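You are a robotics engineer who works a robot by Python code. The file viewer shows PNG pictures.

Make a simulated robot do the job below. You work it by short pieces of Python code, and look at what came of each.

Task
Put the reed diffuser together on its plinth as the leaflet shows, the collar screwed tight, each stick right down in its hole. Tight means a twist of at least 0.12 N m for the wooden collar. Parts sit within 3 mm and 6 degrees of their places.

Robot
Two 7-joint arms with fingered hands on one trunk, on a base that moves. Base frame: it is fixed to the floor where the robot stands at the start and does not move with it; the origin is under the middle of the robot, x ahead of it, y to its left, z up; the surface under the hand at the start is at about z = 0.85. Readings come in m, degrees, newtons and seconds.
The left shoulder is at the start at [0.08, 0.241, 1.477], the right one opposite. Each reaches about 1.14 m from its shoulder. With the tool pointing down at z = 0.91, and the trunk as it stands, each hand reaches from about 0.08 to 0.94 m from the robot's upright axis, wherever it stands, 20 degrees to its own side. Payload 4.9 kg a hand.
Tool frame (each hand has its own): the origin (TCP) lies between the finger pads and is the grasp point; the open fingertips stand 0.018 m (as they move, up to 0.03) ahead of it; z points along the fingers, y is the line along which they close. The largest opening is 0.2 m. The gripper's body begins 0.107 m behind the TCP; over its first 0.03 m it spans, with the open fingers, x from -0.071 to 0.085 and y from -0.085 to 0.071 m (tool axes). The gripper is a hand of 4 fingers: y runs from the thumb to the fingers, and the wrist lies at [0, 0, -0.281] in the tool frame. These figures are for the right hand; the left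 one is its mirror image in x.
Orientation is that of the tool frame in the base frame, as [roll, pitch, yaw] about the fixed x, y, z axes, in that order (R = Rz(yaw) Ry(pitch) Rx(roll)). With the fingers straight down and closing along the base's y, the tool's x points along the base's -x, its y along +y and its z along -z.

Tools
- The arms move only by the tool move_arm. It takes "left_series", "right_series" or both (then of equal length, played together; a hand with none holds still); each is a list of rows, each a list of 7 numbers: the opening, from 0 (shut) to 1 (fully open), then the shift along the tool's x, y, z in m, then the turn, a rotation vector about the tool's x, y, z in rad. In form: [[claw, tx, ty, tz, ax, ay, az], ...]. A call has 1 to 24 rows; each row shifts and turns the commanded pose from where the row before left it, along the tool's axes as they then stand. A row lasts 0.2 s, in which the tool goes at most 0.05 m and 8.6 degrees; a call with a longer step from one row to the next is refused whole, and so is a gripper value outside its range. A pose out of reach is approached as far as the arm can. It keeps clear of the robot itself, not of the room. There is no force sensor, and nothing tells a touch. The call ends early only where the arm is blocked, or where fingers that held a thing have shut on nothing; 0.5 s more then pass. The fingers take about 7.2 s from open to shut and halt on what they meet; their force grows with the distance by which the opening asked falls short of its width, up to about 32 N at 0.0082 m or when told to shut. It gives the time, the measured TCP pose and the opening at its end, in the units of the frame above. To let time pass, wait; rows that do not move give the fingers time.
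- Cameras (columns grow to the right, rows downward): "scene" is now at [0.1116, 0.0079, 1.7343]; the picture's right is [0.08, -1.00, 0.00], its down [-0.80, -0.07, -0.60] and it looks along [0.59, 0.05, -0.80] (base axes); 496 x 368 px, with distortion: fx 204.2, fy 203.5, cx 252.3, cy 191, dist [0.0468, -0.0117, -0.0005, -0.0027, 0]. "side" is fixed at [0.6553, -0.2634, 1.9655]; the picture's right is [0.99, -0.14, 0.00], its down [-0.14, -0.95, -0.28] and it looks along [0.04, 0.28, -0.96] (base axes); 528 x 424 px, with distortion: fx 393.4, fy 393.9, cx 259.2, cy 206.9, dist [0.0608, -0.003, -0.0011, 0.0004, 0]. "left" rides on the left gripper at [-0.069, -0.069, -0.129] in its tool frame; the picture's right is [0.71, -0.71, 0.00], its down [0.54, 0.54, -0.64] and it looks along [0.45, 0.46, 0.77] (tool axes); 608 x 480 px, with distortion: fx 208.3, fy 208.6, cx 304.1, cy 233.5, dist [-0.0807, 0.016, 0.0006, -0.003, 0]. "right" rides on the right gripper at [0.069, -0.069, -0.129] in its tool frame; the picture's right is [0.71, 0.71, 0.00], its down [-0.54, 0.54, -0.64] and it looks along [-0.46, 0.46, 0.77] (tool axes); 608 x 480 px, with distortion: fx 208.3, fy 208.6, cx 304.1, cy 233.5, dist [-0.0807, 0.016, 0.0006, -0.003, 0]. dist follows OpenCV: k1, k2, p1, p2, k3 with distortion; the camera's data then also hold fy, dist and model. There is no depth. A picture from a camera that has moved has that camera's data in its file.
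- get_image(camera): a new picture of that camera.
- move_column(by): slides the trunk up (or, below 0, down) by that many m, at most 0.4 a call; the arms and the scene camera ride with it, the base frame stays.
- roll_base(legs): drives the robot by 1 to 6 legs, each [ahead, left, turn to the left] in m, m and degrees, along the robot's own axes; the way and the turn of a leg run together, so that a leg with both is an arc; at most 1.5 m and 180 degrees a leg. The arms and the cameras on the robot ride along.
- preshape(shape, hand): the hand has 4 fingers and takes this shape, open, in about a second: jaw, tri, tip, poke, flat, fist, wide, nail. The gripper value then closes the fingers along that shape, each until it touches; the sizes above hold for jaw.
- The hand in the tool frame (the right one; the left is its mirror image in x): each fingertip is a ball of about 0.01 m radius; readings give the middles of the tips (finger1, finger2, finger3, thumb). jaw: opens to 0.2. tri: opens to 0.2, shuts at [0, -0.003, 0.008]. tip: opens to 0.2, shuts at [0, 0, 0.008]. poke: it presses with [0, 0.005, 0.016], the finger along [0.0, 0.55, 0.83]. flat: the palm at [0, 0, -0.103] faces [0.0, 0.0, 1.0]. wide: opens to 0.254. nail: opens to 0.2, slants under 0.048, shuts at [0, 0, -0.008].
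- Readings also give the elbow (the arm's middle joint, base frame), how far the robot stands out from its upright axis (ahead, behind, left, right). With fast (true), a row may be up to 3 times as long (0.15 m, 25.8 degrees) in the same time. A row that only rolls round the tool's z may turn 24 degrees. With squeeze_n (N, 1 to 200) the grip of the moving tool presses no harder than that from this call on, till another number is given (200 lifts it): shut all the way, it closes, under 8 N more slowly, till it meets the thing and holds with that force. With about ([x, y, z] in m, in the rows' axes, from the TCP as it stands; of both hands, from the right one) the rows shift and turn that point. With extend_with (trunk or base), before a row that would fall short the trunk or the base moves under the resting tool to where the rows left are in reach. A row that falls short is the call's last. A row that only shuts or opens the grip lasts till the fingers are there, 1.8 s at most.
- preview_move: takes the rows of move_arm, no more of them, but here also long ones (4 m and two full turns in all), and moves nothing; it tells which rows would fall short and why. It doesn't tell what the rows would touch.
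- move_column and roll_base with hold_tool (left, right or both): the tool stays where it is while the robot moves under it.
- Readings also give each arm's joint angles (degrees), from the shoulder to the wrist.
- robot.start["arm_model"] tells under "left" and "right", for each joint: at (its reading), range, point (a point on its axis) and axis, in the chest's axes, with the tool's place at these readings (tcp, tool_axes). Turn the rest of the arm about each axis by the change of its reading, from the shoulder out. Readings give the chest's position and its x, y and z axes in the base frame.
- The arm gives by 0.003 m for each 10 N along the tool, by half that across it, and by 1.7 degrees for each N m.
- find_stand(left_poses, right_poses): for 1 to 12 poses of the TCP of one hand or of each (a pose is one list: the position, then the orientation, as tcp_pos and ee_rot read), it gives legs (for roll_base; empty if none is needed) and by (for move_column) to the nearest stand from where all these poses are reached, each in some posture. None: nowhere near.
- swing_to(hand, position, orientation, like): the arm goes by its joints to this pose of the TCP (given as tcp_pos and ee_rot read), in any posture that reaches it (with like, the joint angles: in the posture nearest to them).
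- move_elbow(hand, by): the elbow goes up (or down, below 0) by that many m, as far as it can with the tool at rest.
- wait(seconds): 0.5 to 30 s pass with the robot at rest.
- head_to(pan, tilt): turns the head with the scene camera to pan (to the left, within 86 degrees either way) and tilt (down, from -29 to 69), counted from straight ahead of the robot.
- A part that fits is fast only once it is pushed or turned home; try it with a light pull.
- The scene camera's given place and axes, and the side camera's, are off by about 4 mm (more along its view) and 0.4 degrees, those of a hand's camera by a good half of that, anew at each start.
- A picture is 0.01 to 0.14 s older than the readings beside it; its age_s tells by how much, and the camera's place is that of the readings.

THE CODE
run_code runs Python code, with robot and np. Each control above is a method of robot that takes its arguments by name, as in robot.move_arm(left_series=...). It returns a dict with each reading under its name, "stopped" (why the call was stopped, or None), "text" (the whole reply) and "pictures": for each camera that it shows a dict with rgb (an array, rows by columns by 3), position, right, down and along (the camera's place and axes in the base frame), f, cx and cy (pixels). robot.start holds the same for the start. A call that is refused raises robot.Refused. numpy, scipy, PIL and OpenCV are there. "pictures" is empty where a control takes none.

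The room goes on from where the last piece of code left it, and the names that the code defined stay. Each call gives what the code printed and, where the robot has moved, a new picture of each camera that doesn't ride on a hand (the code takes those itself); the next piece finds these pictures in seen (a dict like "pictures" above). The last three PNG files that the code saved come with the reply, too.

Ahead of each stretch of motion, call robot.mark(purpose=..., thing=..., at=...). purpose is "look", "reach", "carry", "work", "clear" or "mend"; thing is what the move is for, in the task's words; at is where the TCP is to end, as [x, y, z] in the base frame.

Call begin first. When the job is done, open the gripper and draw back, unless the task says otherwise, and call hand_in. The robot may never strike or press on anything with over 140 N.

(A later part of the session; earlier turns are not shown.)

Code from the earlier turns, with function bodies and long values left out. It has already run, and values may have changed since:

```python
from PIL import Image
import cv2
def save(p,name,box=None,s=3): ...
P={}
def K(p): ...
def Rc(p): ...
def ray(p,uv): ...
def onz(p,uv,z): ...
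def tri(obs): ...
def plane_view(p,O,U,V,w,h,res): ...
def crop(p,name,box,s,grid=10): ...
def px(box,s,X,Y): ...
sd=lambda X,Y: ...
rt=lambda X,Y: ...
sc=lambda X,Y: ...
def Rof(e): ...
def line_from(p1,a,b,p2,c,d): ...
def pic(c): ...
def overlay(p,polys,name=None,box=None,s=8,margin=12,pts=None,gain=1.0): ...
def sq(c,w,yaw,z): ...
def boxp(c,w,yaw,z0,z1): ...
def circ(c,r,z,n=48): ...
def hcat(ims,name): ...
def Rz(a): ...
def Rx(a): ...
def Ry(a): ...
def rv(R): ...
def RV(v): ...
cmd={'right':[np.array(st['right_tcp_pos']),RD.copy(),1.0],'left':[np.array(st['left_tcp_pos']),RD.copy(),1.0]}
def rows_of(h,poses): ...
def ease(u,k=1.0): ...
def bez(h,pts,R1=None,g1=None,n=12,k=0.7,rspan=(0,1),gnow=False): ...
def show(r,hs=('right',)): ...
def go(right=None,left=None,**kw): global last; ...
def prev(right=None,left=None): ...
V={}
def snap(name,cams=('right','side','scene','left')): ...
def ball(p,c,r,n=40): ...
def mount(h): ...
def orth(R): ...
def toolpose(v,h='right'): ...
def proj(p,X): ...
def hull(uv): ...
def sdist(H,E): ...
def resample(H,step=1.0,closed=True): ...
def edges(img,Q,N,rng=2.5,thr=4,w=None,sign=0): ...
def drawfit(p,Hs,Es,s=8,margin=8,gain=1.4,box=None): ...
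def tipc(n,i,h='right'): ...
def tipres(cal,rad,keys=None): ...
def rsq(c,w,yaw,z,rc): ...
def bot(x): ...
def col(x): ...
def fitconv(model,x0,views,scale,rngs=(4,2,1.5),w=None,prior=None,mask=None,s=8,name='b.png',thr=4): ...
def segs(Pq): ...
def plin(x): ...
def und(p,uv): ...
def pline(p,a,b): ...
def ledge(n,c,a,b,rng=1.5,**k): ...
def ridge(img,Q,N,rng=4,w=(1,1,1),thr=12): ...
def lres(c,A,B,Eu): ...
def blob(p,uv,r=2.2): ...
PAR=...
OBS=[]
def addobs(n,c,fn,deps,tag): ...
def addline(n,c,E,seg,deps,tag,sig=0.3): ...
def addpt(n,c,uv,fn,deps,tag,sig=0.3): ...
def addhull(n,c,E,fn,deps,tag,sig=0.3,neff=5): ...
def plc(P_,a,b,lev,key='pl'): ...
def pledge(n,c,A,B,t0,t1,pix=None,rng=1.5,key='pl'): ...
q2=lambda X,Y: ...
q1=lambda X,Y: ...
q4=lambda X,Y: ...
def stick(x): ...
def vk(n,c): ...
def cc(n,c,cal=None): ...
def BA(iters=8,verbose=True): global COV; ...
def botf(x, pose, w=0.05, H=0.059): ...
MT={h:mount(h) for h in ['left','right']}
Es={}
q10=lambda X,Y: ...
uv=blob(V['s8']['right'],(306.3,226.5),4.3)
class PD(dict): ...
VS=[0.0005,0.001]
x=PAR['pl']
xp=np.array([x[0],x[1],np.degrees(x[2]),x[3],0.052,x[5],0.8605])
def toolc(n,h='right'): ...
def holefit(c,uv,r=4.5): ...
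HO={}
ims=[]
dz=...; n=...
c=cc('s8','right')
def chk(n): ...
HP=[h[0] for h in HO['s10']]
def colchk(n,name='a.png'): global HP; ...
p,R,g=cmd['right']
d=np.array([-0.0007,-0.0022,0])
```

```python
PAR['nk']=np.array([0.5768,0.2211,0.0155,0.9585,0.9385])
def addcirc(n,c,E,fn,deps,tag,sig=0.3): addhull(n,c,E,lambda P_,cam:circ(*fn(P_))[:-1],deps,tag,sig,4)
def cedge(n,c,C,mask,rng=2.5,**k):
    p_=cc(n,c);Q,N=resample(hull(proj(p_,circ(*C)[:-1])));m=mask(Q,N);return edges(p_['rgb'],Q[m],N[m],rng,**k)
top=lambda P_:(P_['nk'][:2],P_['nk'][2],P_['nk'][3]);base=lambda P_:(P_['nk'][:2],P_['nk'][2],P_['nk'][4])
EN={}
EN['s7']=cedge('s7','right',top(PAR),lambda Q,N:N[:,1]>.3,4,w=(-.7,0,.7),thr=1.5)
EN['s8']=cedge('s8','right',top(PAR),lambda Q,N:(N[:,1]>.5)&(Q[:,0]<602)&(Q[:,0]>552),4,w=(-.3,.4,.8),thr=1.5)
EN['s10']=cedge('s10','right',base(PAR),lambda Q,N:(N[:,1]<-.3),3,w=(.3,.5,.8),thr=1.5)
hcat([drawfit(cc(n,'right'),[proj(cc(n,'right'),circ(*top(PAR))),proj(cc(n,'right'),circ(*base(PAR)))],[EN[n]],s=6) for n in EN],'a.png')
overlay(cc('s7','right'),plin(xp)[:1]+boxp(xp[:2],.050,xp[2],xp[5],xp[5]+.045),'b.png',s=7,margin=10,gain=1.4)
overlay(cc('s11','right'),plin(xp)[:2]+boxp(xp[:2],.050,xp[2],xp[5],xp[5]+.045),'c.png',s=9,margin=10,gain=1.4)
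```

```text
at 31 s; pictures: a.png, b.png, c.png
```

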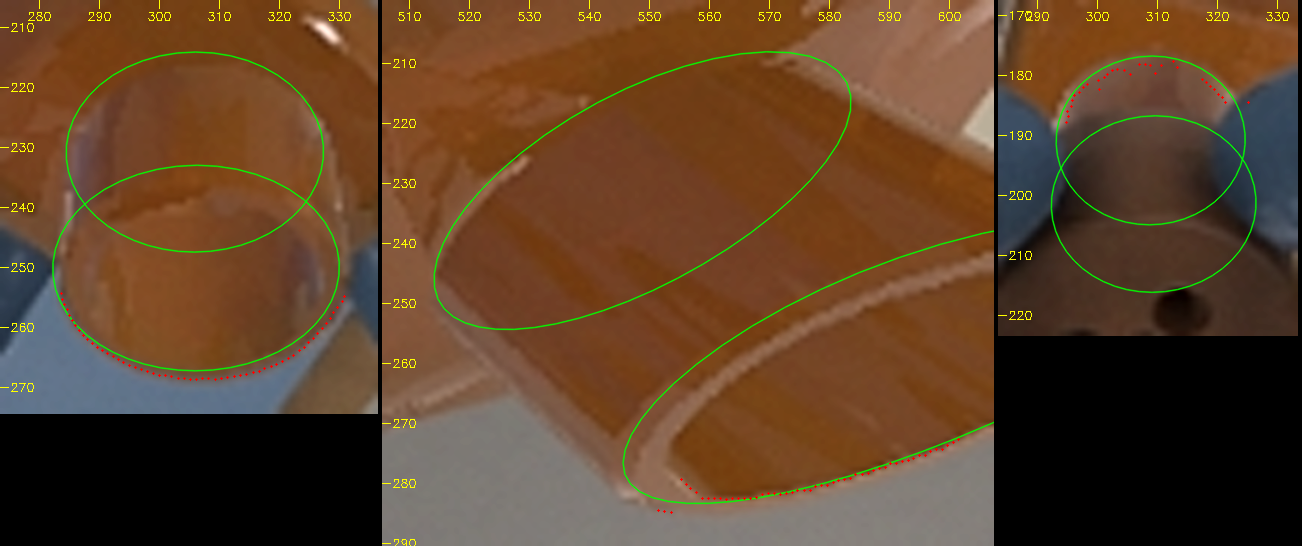

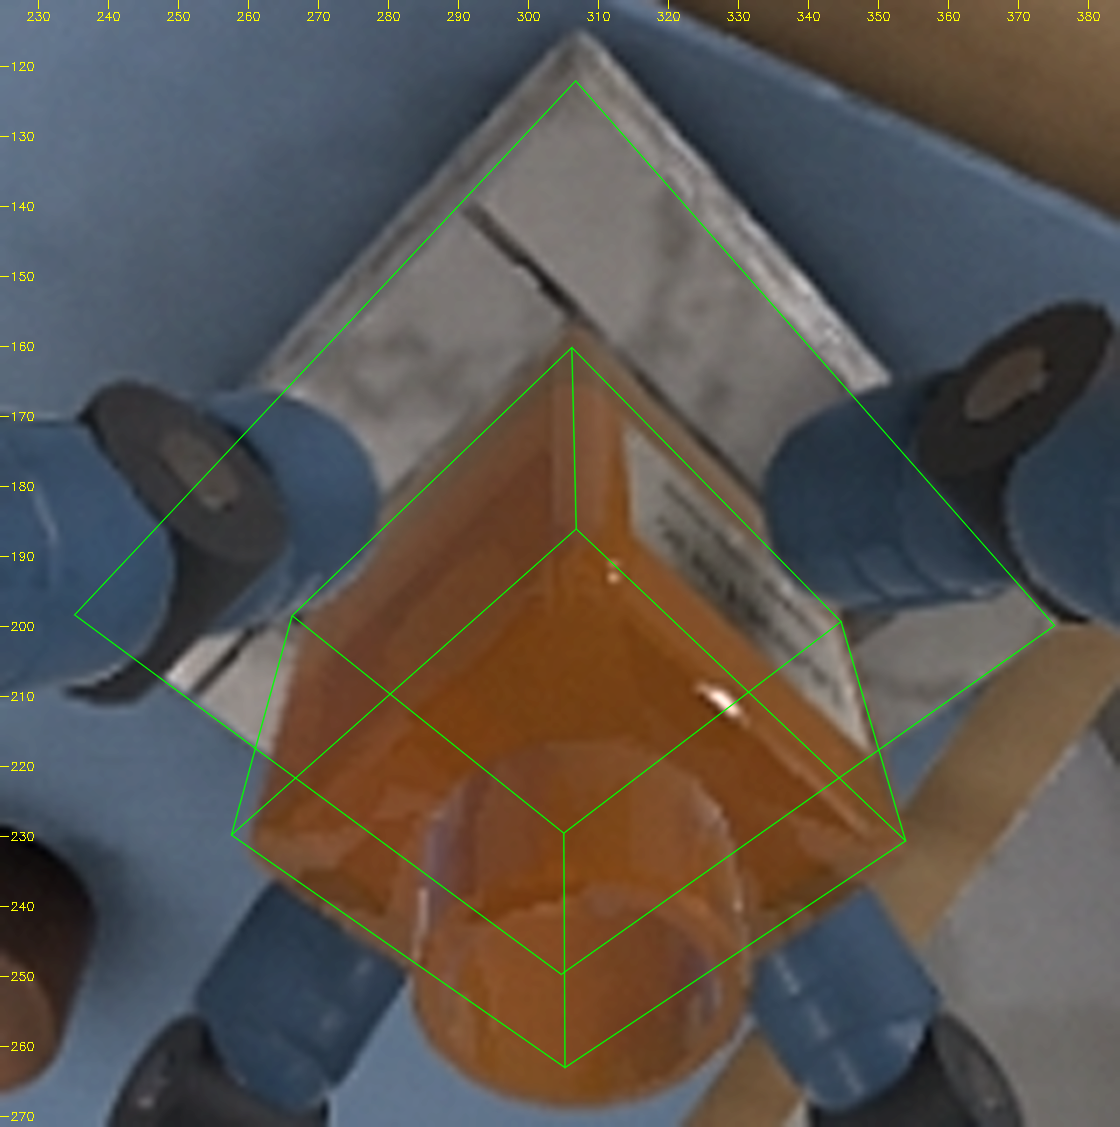

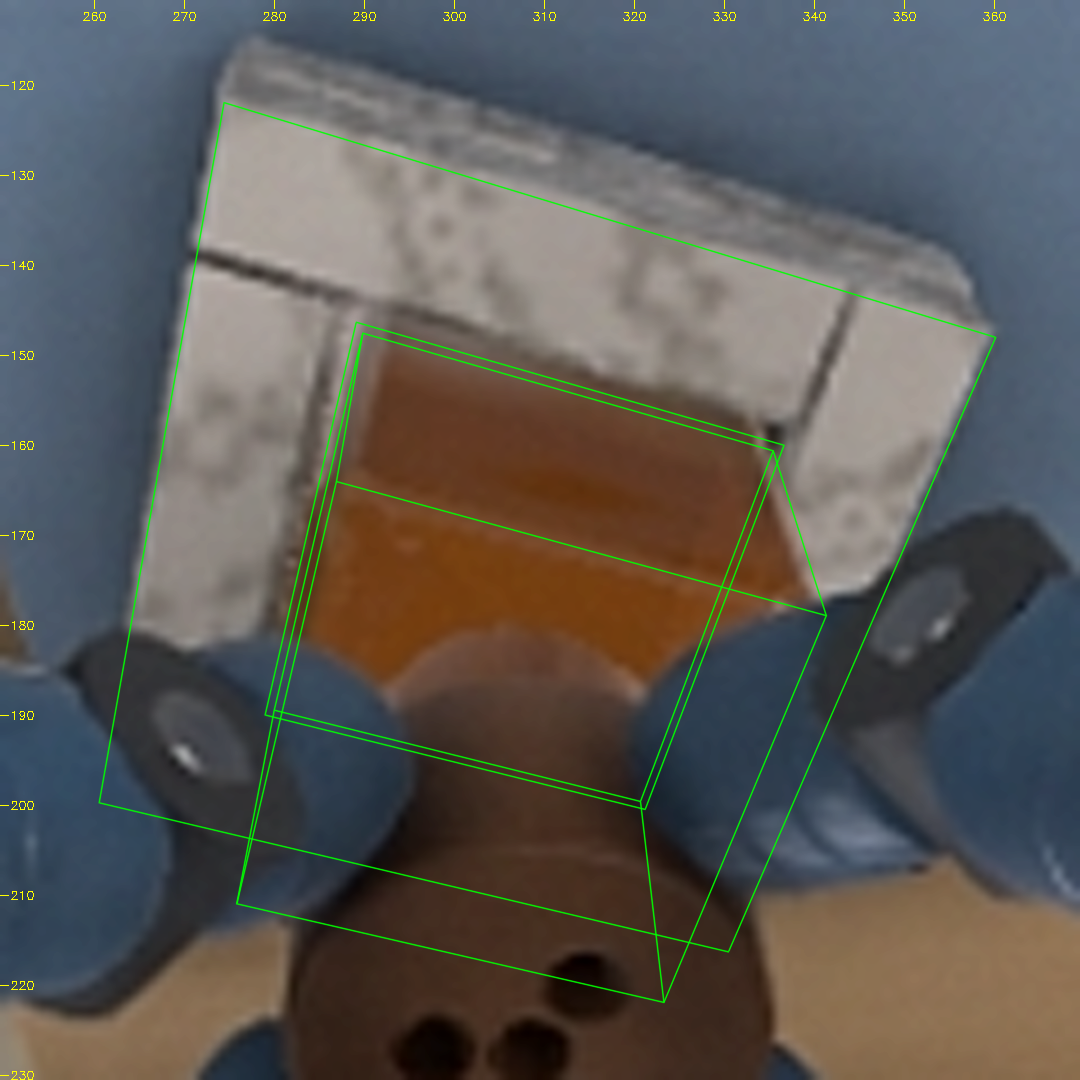

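```python
def screw(ang,dzz,d=(0,0),off=(0.0004,0.0024,0),step=15,dz0=0):
    p,R,g=cmd['right'];off=np.array(off);c0=p+R@off;n=int(np.ceil(abs(ang)/step));out=[]
    for i in range(1,n+1):
        u=i/n;Q=Rz(-ang*u)@R;k=min(1,i/2);out.append((c0+np.array([d[0]*k,d[1]*k,dzz*u+dz0*k])-Q@off,Q,g))
    return out
robot.mark(purpose='work',thing='wooden collar',at=[0.577,0.2215,0.965])
r=go(screw(60,0,(-0.0004,0.0014),dz0=0.001,step=12))
colchk('s12');
```

```text
t 32.4 stopped None chest [0.0059, 0.0042, 1.4769]
right pos [0.5782, 0.2212, 0.9817] rot [179.9, 0.0, -89.9] gap 0.0358 | err mm [-2.5 -1.3  0.7] deg [-0.   0.1  0.1]
  tips [[0.0277, -0.0001, 0.0064], [0.0004, 0.0283, 0.0069], [-0.0269, -0.0003, 0.008], [-0.0002, -0.0248, 0.0073]] 
  q [-2.1, 71.7, -95.3, 81.4, 72.4, -82.1, -94.5] elbow [0.5021, -0.1845, 1.3339]
camtool [0.5769 0.2217 0.9824] err [-3.8 -0.8  1.4] [0.01 0.14 0.08]
holes px [308.1 227.4] centre [0.5744 0.2214 0.9851] az in tool [-131.4  -10.6  108. ]
at 32 s; pictures: scene, side, a.png
```

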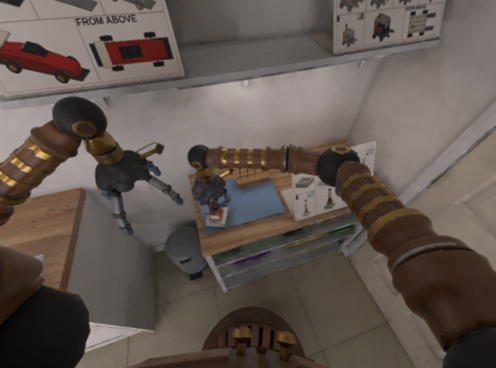

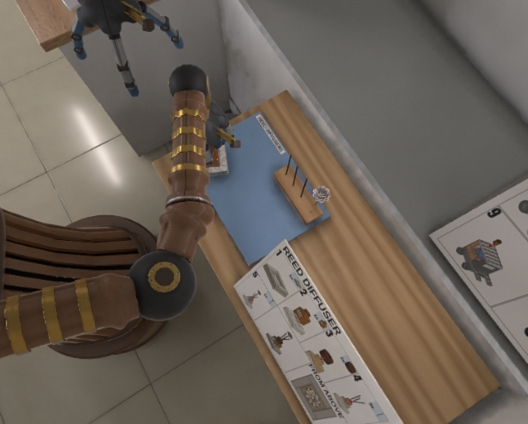

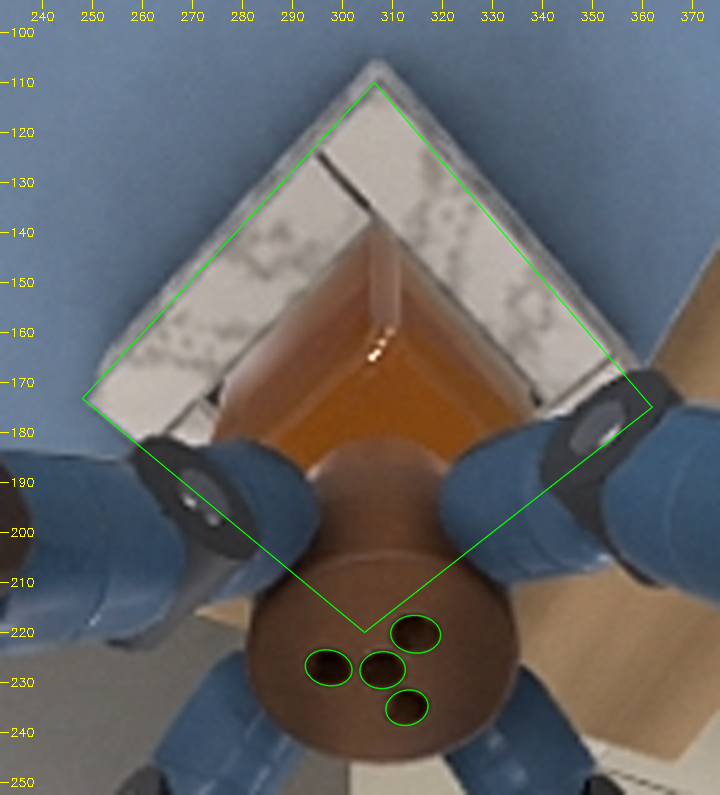

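```python
r=go(screw(120,-0.002,(0.0005,0.0),dz0=-0.0005,step=15))
colchk('s13');
```

```text
t 34.5 stopped None chest [0.0056, 0.0042, 1.4771]
right pos [0.5781, 0.2202, 0.9799] rot [180.0, 0.0, 150.0] gap 0.0359 | err mm [0.2 0.4 1.4] deg [ 0. -0. -0.]
  tips [[0.0277, -0.0001, 0.0064], [0.0, 0.029, 0.0079], [-0.0269, -0.0003, 0.008], [-0.0002, -0.0248, 0.0073]] 
  q [-2.0, 61.3, -82.8, 81.6, 60.5, -92.2, 21.1] elbow [0.4728, -0.1859, 1.2667]
camtool [0.577  0.2191 0.9793] err [-0.9 -0.7  0.8] [-0.06  0.03  0.05]
holes px [308.05 227.28] centre [0.5779 0.2212 0.9819] az in tool [-130.7  -10.5  109.1]
at 34 s; pictures: scene, side, a.png
```

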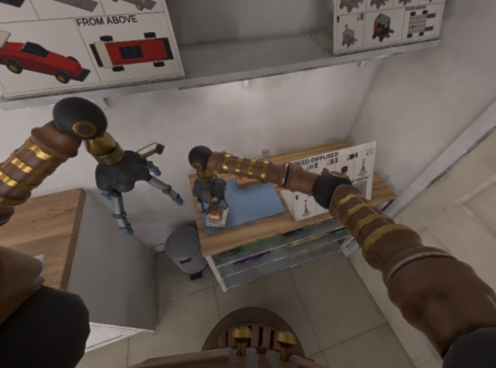

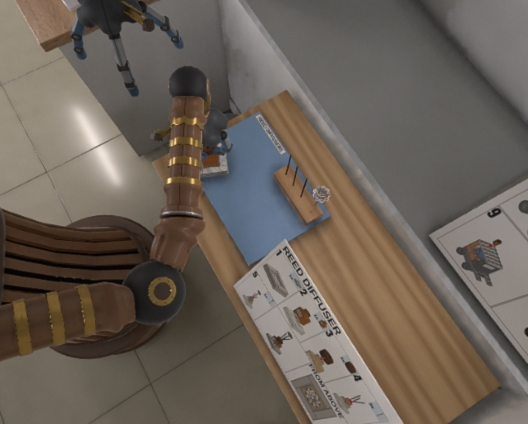

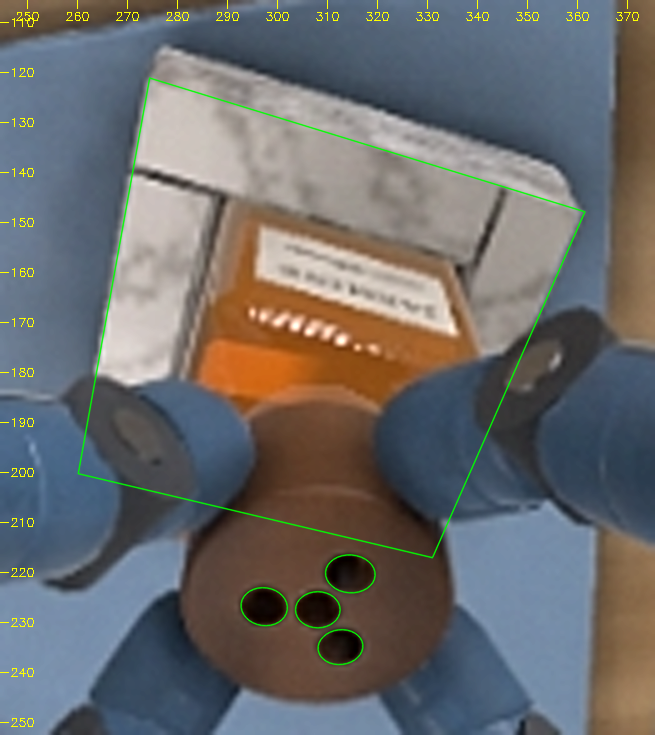

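```python
r=go(screw(144,-0.003,(-0.0003,0.0),step=18))
colchk('s14');print([l for l in r['text'].split('\n') if 'allow' in l])
```

```text
t 36.6 stopped None chest [0.0064, 0.0038, 1.475]
right pos [0.577, 0.2226, 0.9751] rot [179.8, 0.1, 5.8] gap 0.0362 | err mm [-0.8 -1.8 -0.4] deg [-0.21  0.08 -0.2 ]
  tips [[0.0277, -0.0001, 0.0064], [-0.0002, 0.0288, 0.0074], [-0.0269, -0.0003, 0.008], [-0.0002, -0.0248, 0.0073]] 
  q [-8.8, 46.9, -59.6, 80.6, 40.4, -104.6, 154.5] elbow [0.4142, -0.1537, 1.1824]
camtool [0.5772 0.2224 0.9746] err [-0.7 -2.  -0.9] [-0.23  0.18 -0.11]
holes px [307.87 227.35] centre [0.5775 0.2202 0.9773] az in tool [-131.2  -10.8  109.6]
["right joints allow a turn about the tool's z of: [40.0, -340.0]"]
at 37 s; pictures: scene, side, a.png
```

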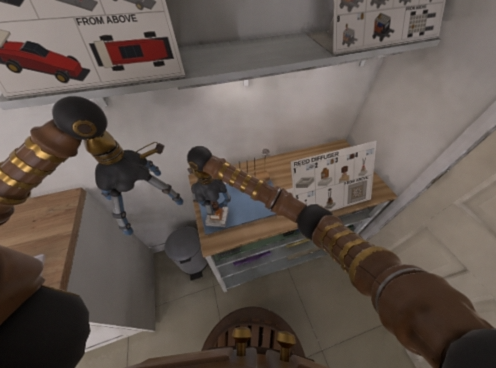

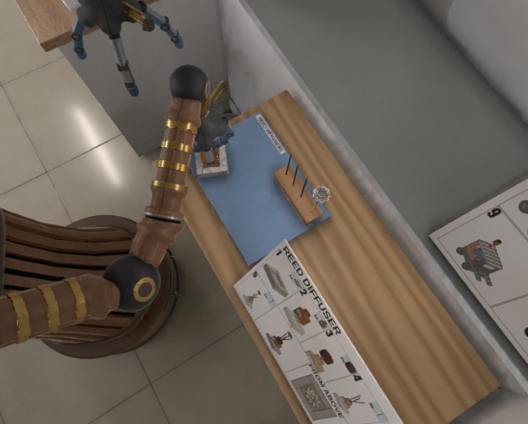

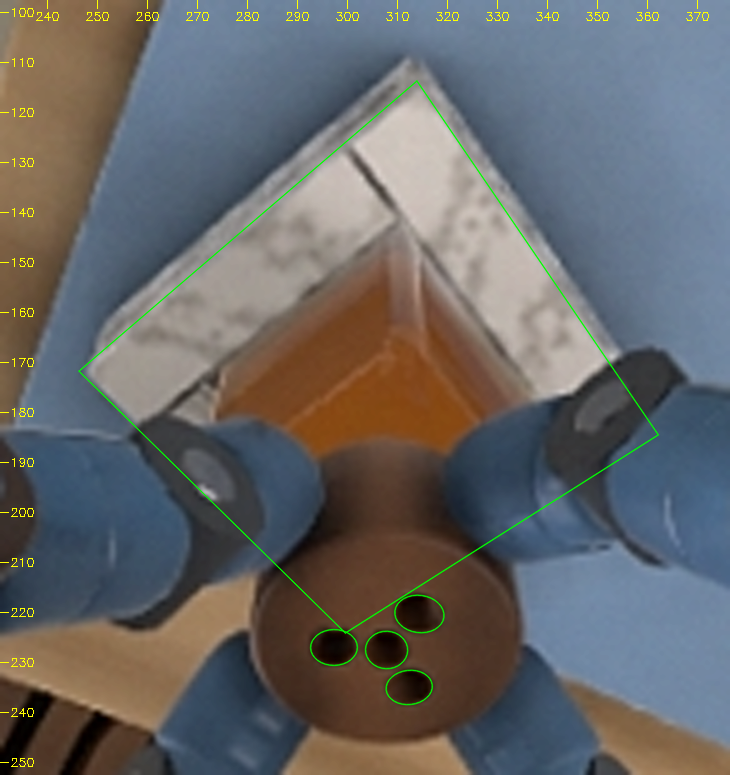

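```python
r=go(screw(30,-0.001,step=15));chk('s15')
if not r['stopped']:
    p,R,g=cmd['right'];r=go([(p,R,0.27)]);chk('s16')
    ps=screw(-360,0.0,step=22.5);prev(ps)
    hcat([crop(V[n]['right'],None,(240,100,380,260),5) for n in ['s15','s16']],'a.png')
```

```text
t 37.7 stopped None chest [0.0043, 0.0044, 1.4773]
right pos [0.579, 0.2233, 0.9749] rot [-180.0, 0.0, -24.2] gap 0.0362 | err mm [-0.1 -1.1  0.4] deg [ 0.  -0.  -0.2]
  tips [[0.0277, -0.0001, 0.0064], [-0.0003, 0.0291, 0.0077], [-0.0269, -0.0003, 0.008], [-0.0002, -0.0248, 0.0073]] 
  q [-20.4, 38.0, -36.0, 80.5, 22.7, -110.9, 173.0] elbow [0.3557, -0.1134, 1.1407]
camtool [0.5773 0.223  0.9746] err [-1.8 -1.5  0.1] [ 0.03  0.02 -0.11]
t 38.9 stopped None chest [0.0069, 0.0047, 1.4767]
right pos [0.5787, 0.2238, 0.9745] rot [-180.0, -0.3, -23.9] gap 0.0538 | err mm [-0.4 -0.6  0. ] deg [-0.12 -0.27  0.1 ]
  tips [[0.0365, 0.0, 0.008], [0.0004, 0.0365, 0.008], [-0.0372, 0.0, 0.0077], [-0.0001, -0.0375, 0.0077]] 
  q [-20.4, 38.0, -36.2, 80.6, 22.5, -110.9, 172.9] elbow [0.3557, -0.1134, 1.1407]
camtool [0.5775 0.2222 0.9742] err [-1.6 -2.2 -0.3] [-0.12 -0.29 -0.03]
every row is in reach
right fingertips at the last pose, as now bent (base frame): [[0.612, 0.208, 0.967], [0.563, 0.19, 0.967], [0.544, 0.239, 0.967], [0.593, 0.257, 0.967]]
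at 39 s; pictures: scene, side, a.png
```

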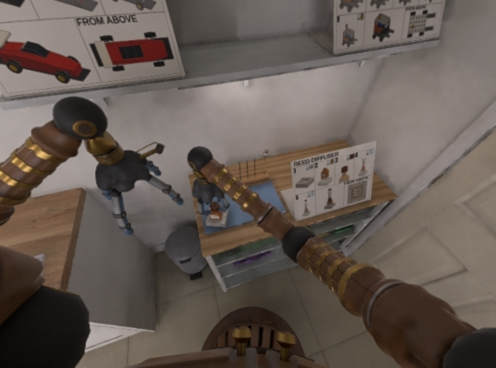

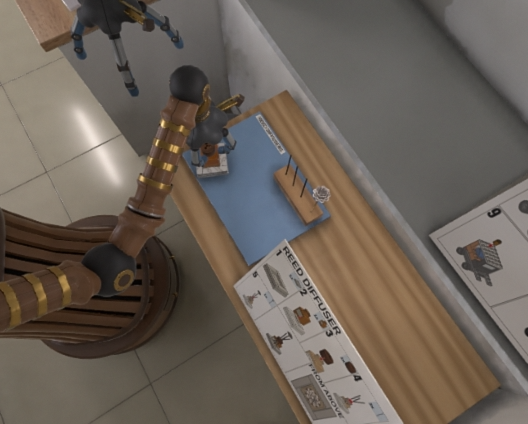

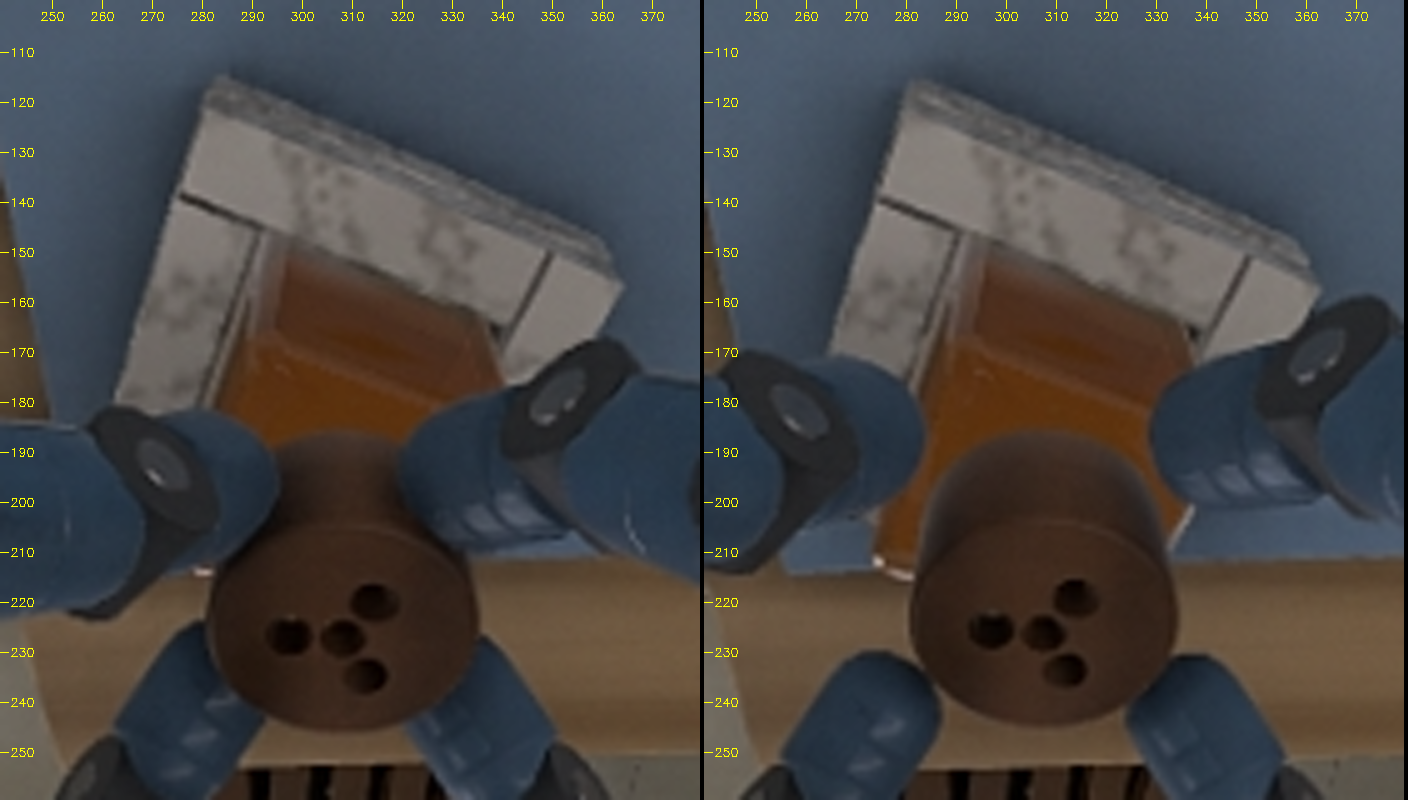

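```python
r=go(screw(-360,0.0,step=22.5));chk('s17')
p,R,g=cmd['right'];r=go([(p,R,0.0)]);a=colchk('s18',None)
r=go(screw(180,-0.0045,step=18,dz0=-0.001));b=colchk('s19',None)
hcat([a,b],'a.png')
```

```text
t 42.6 stopped None chest [0.0056, 0.0048, 1.4756]
right pos [0.5783, 0.2243, 0.974] rot [179.8, -0.2, -23.4] gap 0.0537 | err mm [-0.8 -0.1 -0.5] deg [-0.26 -0.1   0.6 ]
  tips [[0.0365, 0.0, 0.008], [0.0004, 0.0365, 0.008], [-0.0372, 0.0, 0.0077], [-0.0001, -0.0375, 0.0077]] 
  q [-2.5, 69.9, -93.8, 80.3, 70.5, -83.2, -161.8] elbow [0.4952, -0.182, 1.322]
camtool [0.5769 0.2233 0.9747] err [-2.2 -1.1  0.2] [-0.18  0.05  0.46]
t 43.9 stopped None chest [0.0057, 0.0048, 1.4756]
right pos [0.5784, 0.2238, 0.974] rot [179.8, 0.1, -23.9] gap 0.0366 | err mm [-0.7 -0.6 -0.5] deg [-0.14  0.17  0.1 ]
  tips [[0.0276, -0.0001, 0.0069], [0.0001, 0.0282, 0.008], [-0.0269, 0.0009, 0.0078], [0.0004, -0.0254, 0.007]] 
  q [-2.5, 69.8, -93.7, 80.3, 70.5, -83.2, -161.5] elbow [0.4976, -0.1788, 1.3222]
camtool [0.5773 0.2229 0.9741] err [-1.8 -1.5 -0.4] [-0.21  0.08  0.11]
holes px [306.64 226.61] centre [0.5768 0.2219 0.9767] az in tool [-129.9   -8.9  112. ]
t 46.4 stopped None chest [0.0059, 0.0053, 1.4753]
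right pos [0.5761, 0.2193, 0.971] rot [179.9, -0.3, 155.6] gap 0.0367 | err mm [-1.8 -0.4  2. ] deg [ 0.21  0.23 -0.4 ]
  tips [[0.0276, -0.0001, 0.0069], [0.0001, 0.0282, 0.008], [-0.0273, -0.0002, 0.0075], [0.0001, -0.0258, 0.0076]] 
  q [-4.1, 53.0, -71.8, 80.9, 50.2, -98.4, 10.1] elbow [0.4407, -0.172, 1.2158]
camtool [0.5774 0.2205 0.9711] err [-0.4  0.8  2.1] [ 0.08  0.26 -0.39]
holes px [307.08 227.  ] centre [0.5781 0.2219 0.9737] az in tool [-131.    -8.6  110.7]
at 46 s; pictures: scene, side, a.png
```

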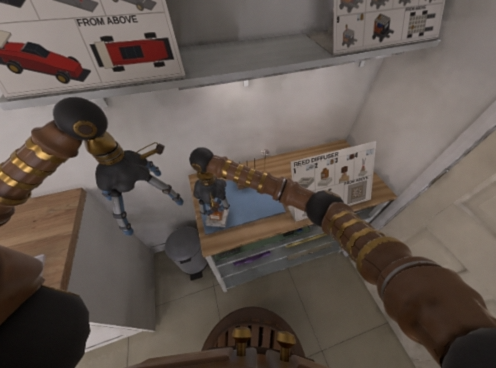

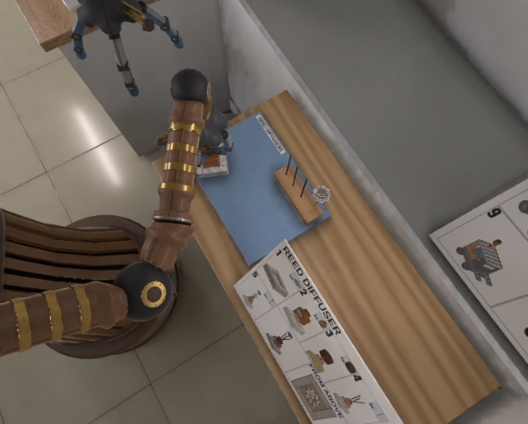

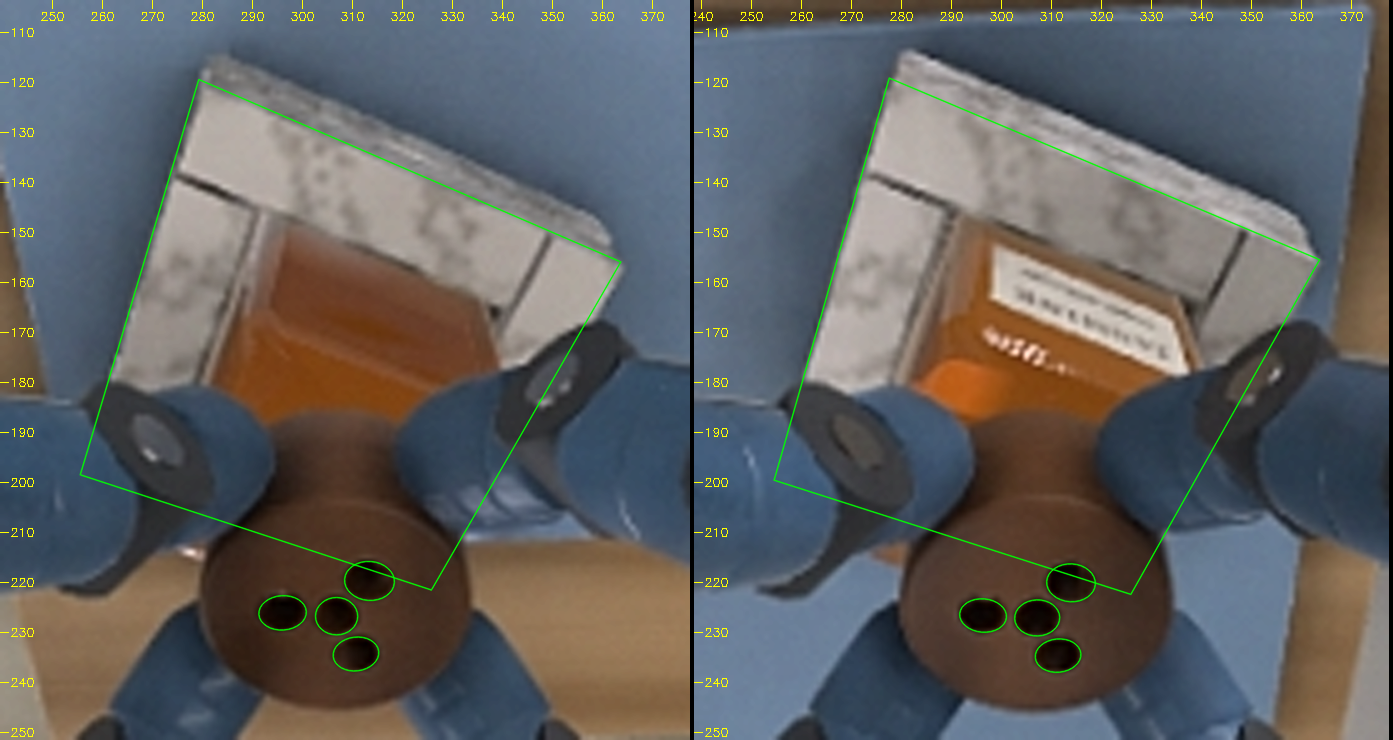

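```python
c0=cc('s0','right')
TL=np.array([0.7343,-0.0931,1.1142]);BL=np.array([0.5938,-0.1541,0.8519]);Vv=(BL-TL)/np.linalg.norm(BL-TL);U=np.array([-Vv[1],Vv[0],0]);U/=np.linalg.norm(U)
print(U,Vv)
avg=np.mean([a['rgb'].astype(float) for a in [P['right'],V['s0']['right']]],0)
c0['rgb']=avg
def lv(c,u0,v0,w,h,res=0.0001,gain=1.7):
    im=plane_view(c,TL+u0*U+v0*Vv,U,Vv,w,h,res);return np.ascontiguousarray(np.clip(im*gain,0,255).astype(np.uint8))
LF=lv(c0,0.14,0.165,0.08,0.125);L4=lv(c0,0.315,0.05,0.075,0.115)
L5=lv(cc('s1','right'),0.025,0.18,0.065,0.11)
Image.fromarray(LF).save('a.png');Image.fromarray(L4).save('b.png');Image.fromarray(L5).save('c.png')
```

```text
[ 0.3982 -0.9173  0.    ] [-0.4626 -0.2008 -0.8635]
at 46 s; pictures: a.png, b.png, c.png
```

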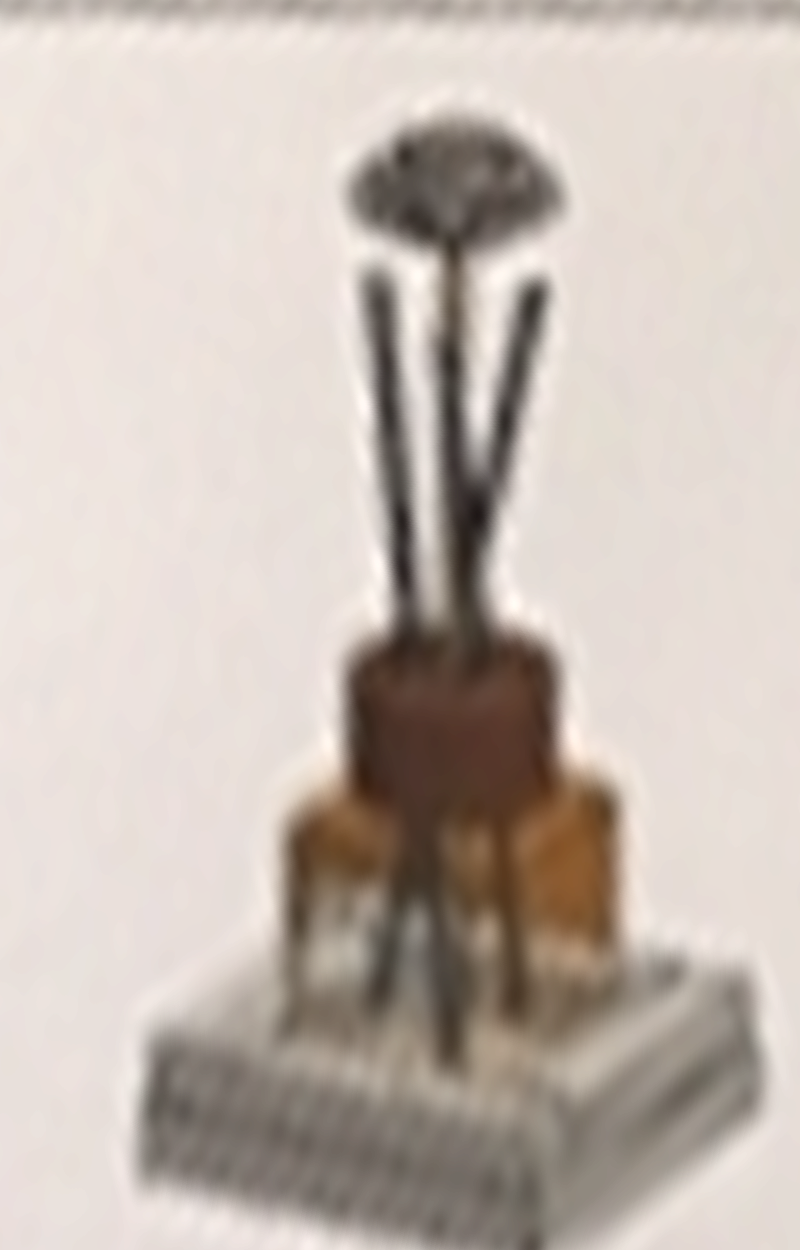

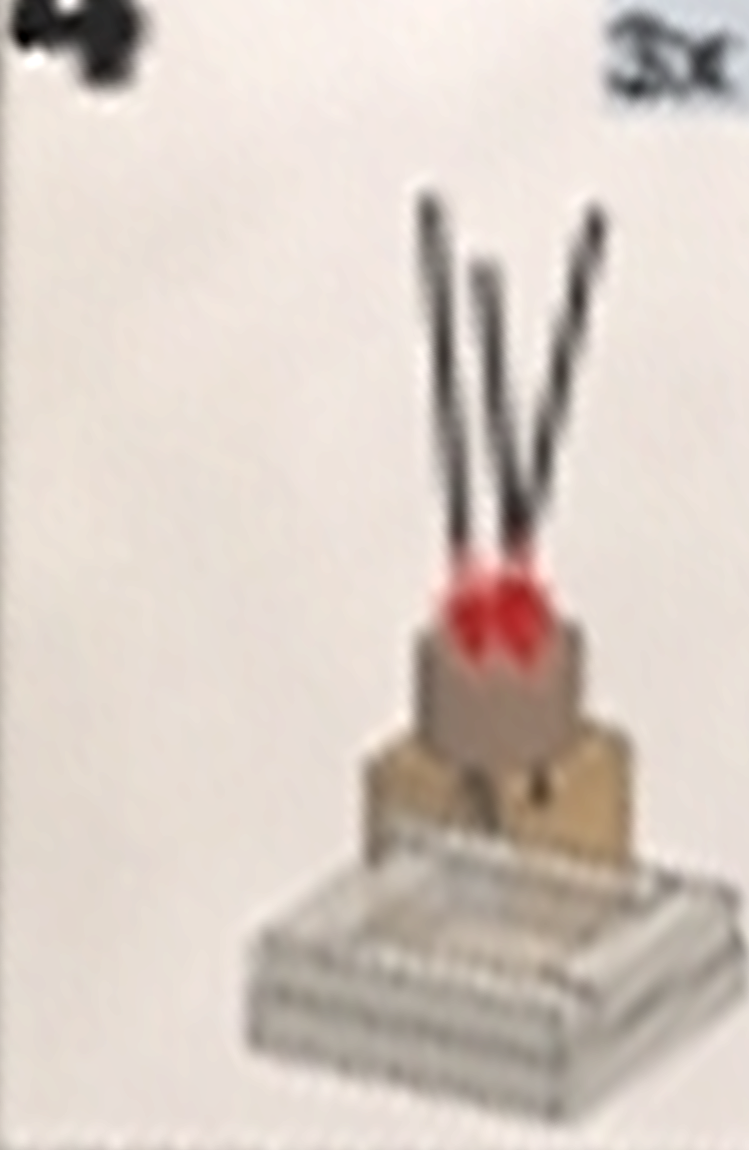

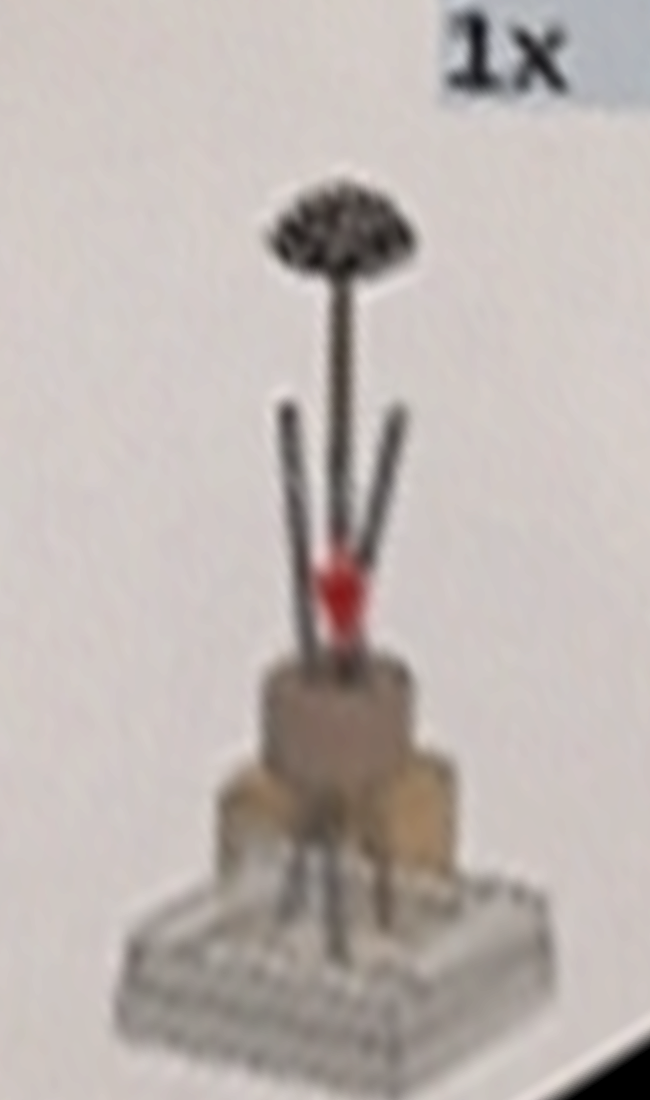

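```python
OFF=(0.0003,0.0018,0)
r=go(screw(170,-0.003,step=17,off=OFF));a=colchk('s20','a.png');print([l for l in r['text'].split('\n') if 'allow' in l])
```

```text
t 48.8 stopped None chest [0.0041, 0.0033, 1.4761]
right pos [0.5777, 0.2228, 0.9697] rot [-179.9, 0.4, -14.3] gap 0.0364 | err mm [-0.8 -0.5  3.7] deg [ 0.19  0.36 -0.3 ]
  tips [[0.0276, -0.0001, 0.0069], [0.0001, 0.0282, 0.008], [-0.0273, -0.0002, 0.0075], [0.0001, -0.0258, 0.0076]] 
  q [-19.2, 38.2, -37.8, 80.1, 24.1, -110.0, 163.7] elbow [0.3553, -0.1155, 1.1443]
camtool [0.5767 0.2207 0.9704] err [-1.8 -2.6  4.4] [ 0.07  0.34 -0.25]
holes px [306.86 227.49] centre [0.5758 0.2191 0.973 ] az in tool [-130.    -9.3  111.6]
["right joints allow a turn about the tool's z of: [10.0, -360.0]"]
at 49 s; pictures: scene, side, a.png
```

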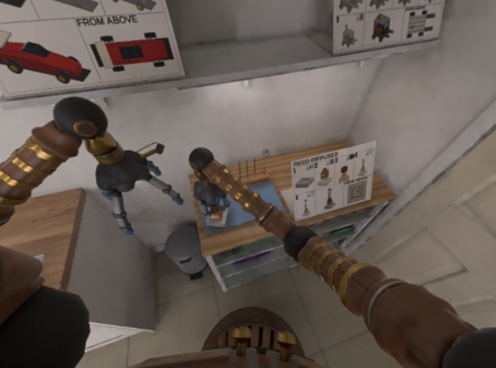

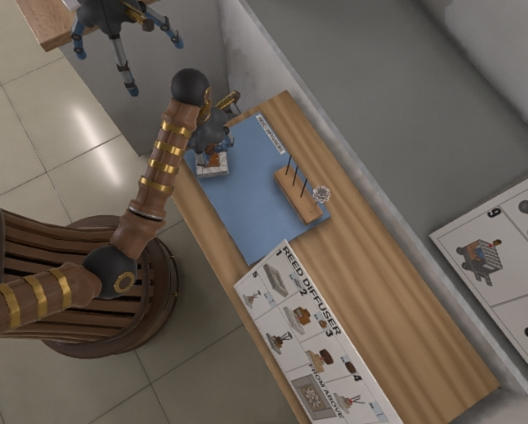

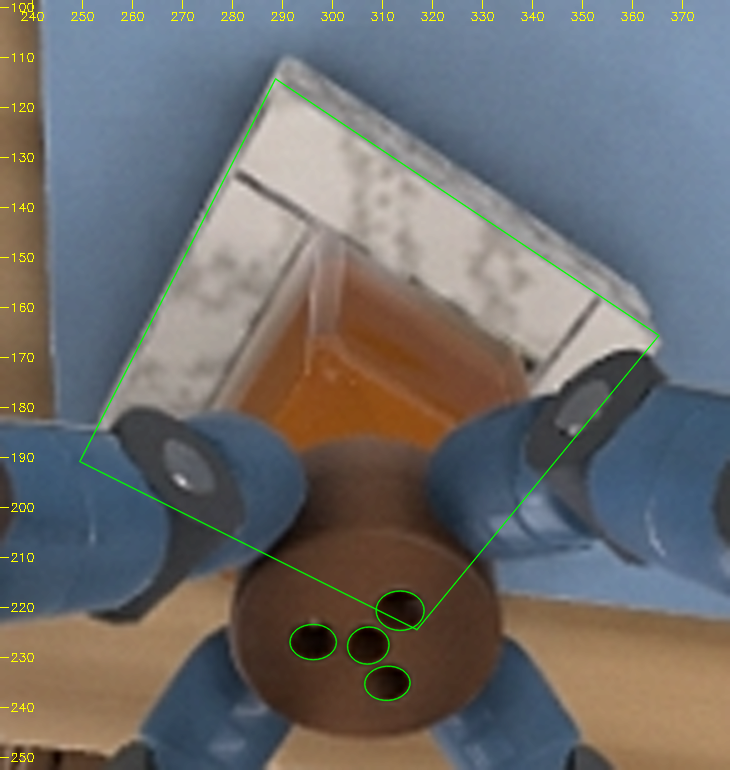

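```python
PAR['seam']=np.array([0.0265])
def seam(P_,k,key='pl'):
    x=P_[key];R_=Rz(np.degrees(x[2])+90*k);o=np.array([x[0],x[1],P_['pl'][5]]);s_=P_['seam'][0]
    return o+R_@np.array([-s_,-0.029,0]),o+R_@np.array([-s_,-0.043,0])
def topvis(Q):
    lim=np.interp(Q[:,0],[240,258,283,292,320,345,358,375],[170,168,172,182,182,166,160,160]);return Q[:,1]<lim
def addplinth(n,c='right',vis=topvis,key='pl',rng=2.5):
    OBS[:]=[o for o in OBS if not(o[0]==n and o[1]==c and o[4] in('pl','seam'))]
    cam=cc(n,c);out=[];C=[(1,1),(-1,1),(-1,-1),(1,-1)]
    x=PAR[key];Hb=hull(proj(cam,np.vstack([sq(x[:2],.052,np.degrees(x[2]),.8915),sq(x[:2],.052,np.degrees(x[2]),.937),circ(x[:2],.022,.975)])))
    for k in range(4):
        A,B=C[k]+('t',),C[(k+1)%4]+('t',);a,b=plc(PAR,*A,key),plc(PAR,*B,key)
        Q,N=resample(proj(cam,a+np.linspace(.06,.94,30)[:,None]*(b-a)),1,False);m=vis(Q)&(sdist(Hb,Q)>2)
        nrm=(a+b)/2-np.array([x[0],x[1],a[2]]);near=(cam['position']-a)@nrm>0
        if m.sum()>8:
            E=edges(cam['rgb'],Q[m],N[m],min(rng,1.5) if near else rng)
            if len(E)>6: addline(n,c,E,lambda P_,A=A,B=B:(plc(P_,*A,key),plc(P_,*B,key)),['pl',key],'pl',0.8 if near else 0.3);out.append(E)
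        a,b=seam(PAR,k,key);uv=proj(cam,a+np.linspace(0,1,10)[:,None]*(b-a))
        if np.linalg.norm(uv[0]-uv[-1])<5: continue
        Q,N=resample(uv,.7,False);m=vis(Q)&(sdist(Hb,Q)>1)
        if m.sum()>6:
            E,w=ridge(cam['rgb'],Q[m],N[m],rng+1.2,thr=15)
            if len(E)>5: addline(n,c,E,lambda P_,k=k:seam(P_,k,key),['pl',key,'seam'],'seam',0.3);out.append(E)
    return out
NS=['s10','s11','s12','s13','s14','s15','s16','s17','s18','s19','s20']
VS[:]=[0.0007,0.0012]
for rg in (2.5,1.3):
    EP={n:addplinth(n,rng=rg) for n in NS+['s5','s7']};BA(4,verbose=['cal_right','pl','seam'])
x=PAR['pl'];xp=np.array([x[0],x[1],np.degrees(x[2]),x[3],0.052,x[5],0.8605])
for n in NS:
    c=cc(n,'right');hs=[holefit(c,h[0]) for h in HO['s18']];X=np.mean([onz(c,h[0],0.975) for h in hs],0);o=c['position'];d=X-o
    t=((xp[:2]-o[:2])@d[:2])/(d[:2]@d[:2]);Y=o+d*t;p_,R_=toolc(n)
    print(n,'tool',p_,'collar on axis z %.4f'%Y[2],'lat',np.round((Y[:2]-xp[:2])*1e3,1),'in-hand-z centre',np.round((np.mean([onz(c,h[0],p_[2]+dz) for h in hs],0)[:2]-xp[:2])*1e3,1),np.round(PAR[vk(n,'right')]*1e3,1))
hcat([drawfit(cc(n,'right'),[proj(cc(n,'right'),plin(xp)[0])],EP[n],s=4) for n in ['s16','s19','s20']],'a.png')
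```

```text
s0/ri/bot:1.1 s14/ri/pl:1.1 s16/ri/pl:1.1 s20/ri/pl:2.0 s7/ri/pl:1.1
cal_right [-1.74 -0.24  2.58  1.42  2.78  0.28] +- [0.3  0.45 0.58 1.5  1.15 1.42]
pl [576.76 220.74 -13.08  89.85  53.74 891.99 852.56 877.99] +- [   0.2     0.21    2.33    0.21 3064.66    0.75    2.22  779.64]
seam [27.78] +- [0.1]
s0/ri/bot:1.0 s14/ri/pl:1.2 s16/ri/pl:1.1
cal_right [-1.73 -0.23  2.56  1.53  2.77  0.19] +- [0.3  0.45 0.58 1.5  1.15 1.42]
pl [576.73 220.69 -13.6   89.85  53.74 892.   852.57 878.01] +- [   0.2     0.2     2.34    0.21 3064.6     0.75    2.22  779.87]
seam [27.77] +- [0.1]
s10 tool [0.578  0.2249 0.9946] collar on axis z 0.9952 lat [-0.6  2. ] in-hand-z centre [0.9 2.5] [ 0.6  0.3 -0.4 -0.1  0.4  0.3]
s11 tool [0.5773 0.2219 0.9833] collar on axis z 0.9867 lat [ 0.3 -0.9] in-hand-z centre [-0.2 -1.1] [ 0.6  1.1  0.2 -0.7  0.4  0.2]
s12 tool [0.5775 0.222  0.9824] collar on axis z 0.9871 lat [-0.1 -0.1] in-hand-z centre [-1.3  1. ] [-0.6 -0.2 -0.1  0.1 -0.4 -0.1]
s13 tool [0.5769 0.2191 0.9795] collar on axis z 0.9833 lat [-0.   0.1] in-hand-z centre [0.8 0.3] [ 0.   0.1 -0.3  0.  -0.   0.1]
s14 tool [0.5769 0.2221 0.9748] collar on axis z 0.9774 lat [ 0.5 -0.4] in-hand-z centre [ 0.5 -0.4] [-0.1  0.3  0.2 -0.2 -0.  -0. ]
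s15 tool [0.5774 0.2232 0.9743] collar on axis z 0.9765 lat [-0.1  0.3] in-hand-z centre [0.2 0.4] [-0.1 -0.3  0.1  0.1 -0.1 -0.1]
s16 tool [0.5778 0.2226 0.974 ] collar on axis z 0.9748 lat [-0.   0.1] in-hand-z centre [1.3 0.7] [-0.3 -0.3 -0.1  0.2 -0.1 -0.1]
s17 tool [0.5776 0.2232 0.9741] collar on axis z 0.9751 lat [-0.   0.1] in-hand-z centre [1.2 0.6] [ 0.4 -0.8  0.   0.5  0.2  0. ]
s18 tool [0.5775 0.2233 0.9736] collar on axis z 0.9747 lat [-0.6  1.3] in-hand-z centre [0.6 1.8] [-0.2 -0.6  0.2  0.3 -0.1 -0.2]
s19 tool [0.5771 0.2198 0.9711] collar on axis z 0.9749 lat [ 0.  -0.1] in-hand-z centre [0.9 0.3] [-0.5 -0.4 -0.4  0.3 -0.4 -0.1]
s20 tool [0.577  0.2213 0.9697] collar on axis z 0.9734 lat [ 0.2 -0.3] in-hand-z centre [-0.5 -0.8] [-0.3 -0.8  0.2  0.4 -0.2 -0.2]
at 49 s; pictures: a.png
```

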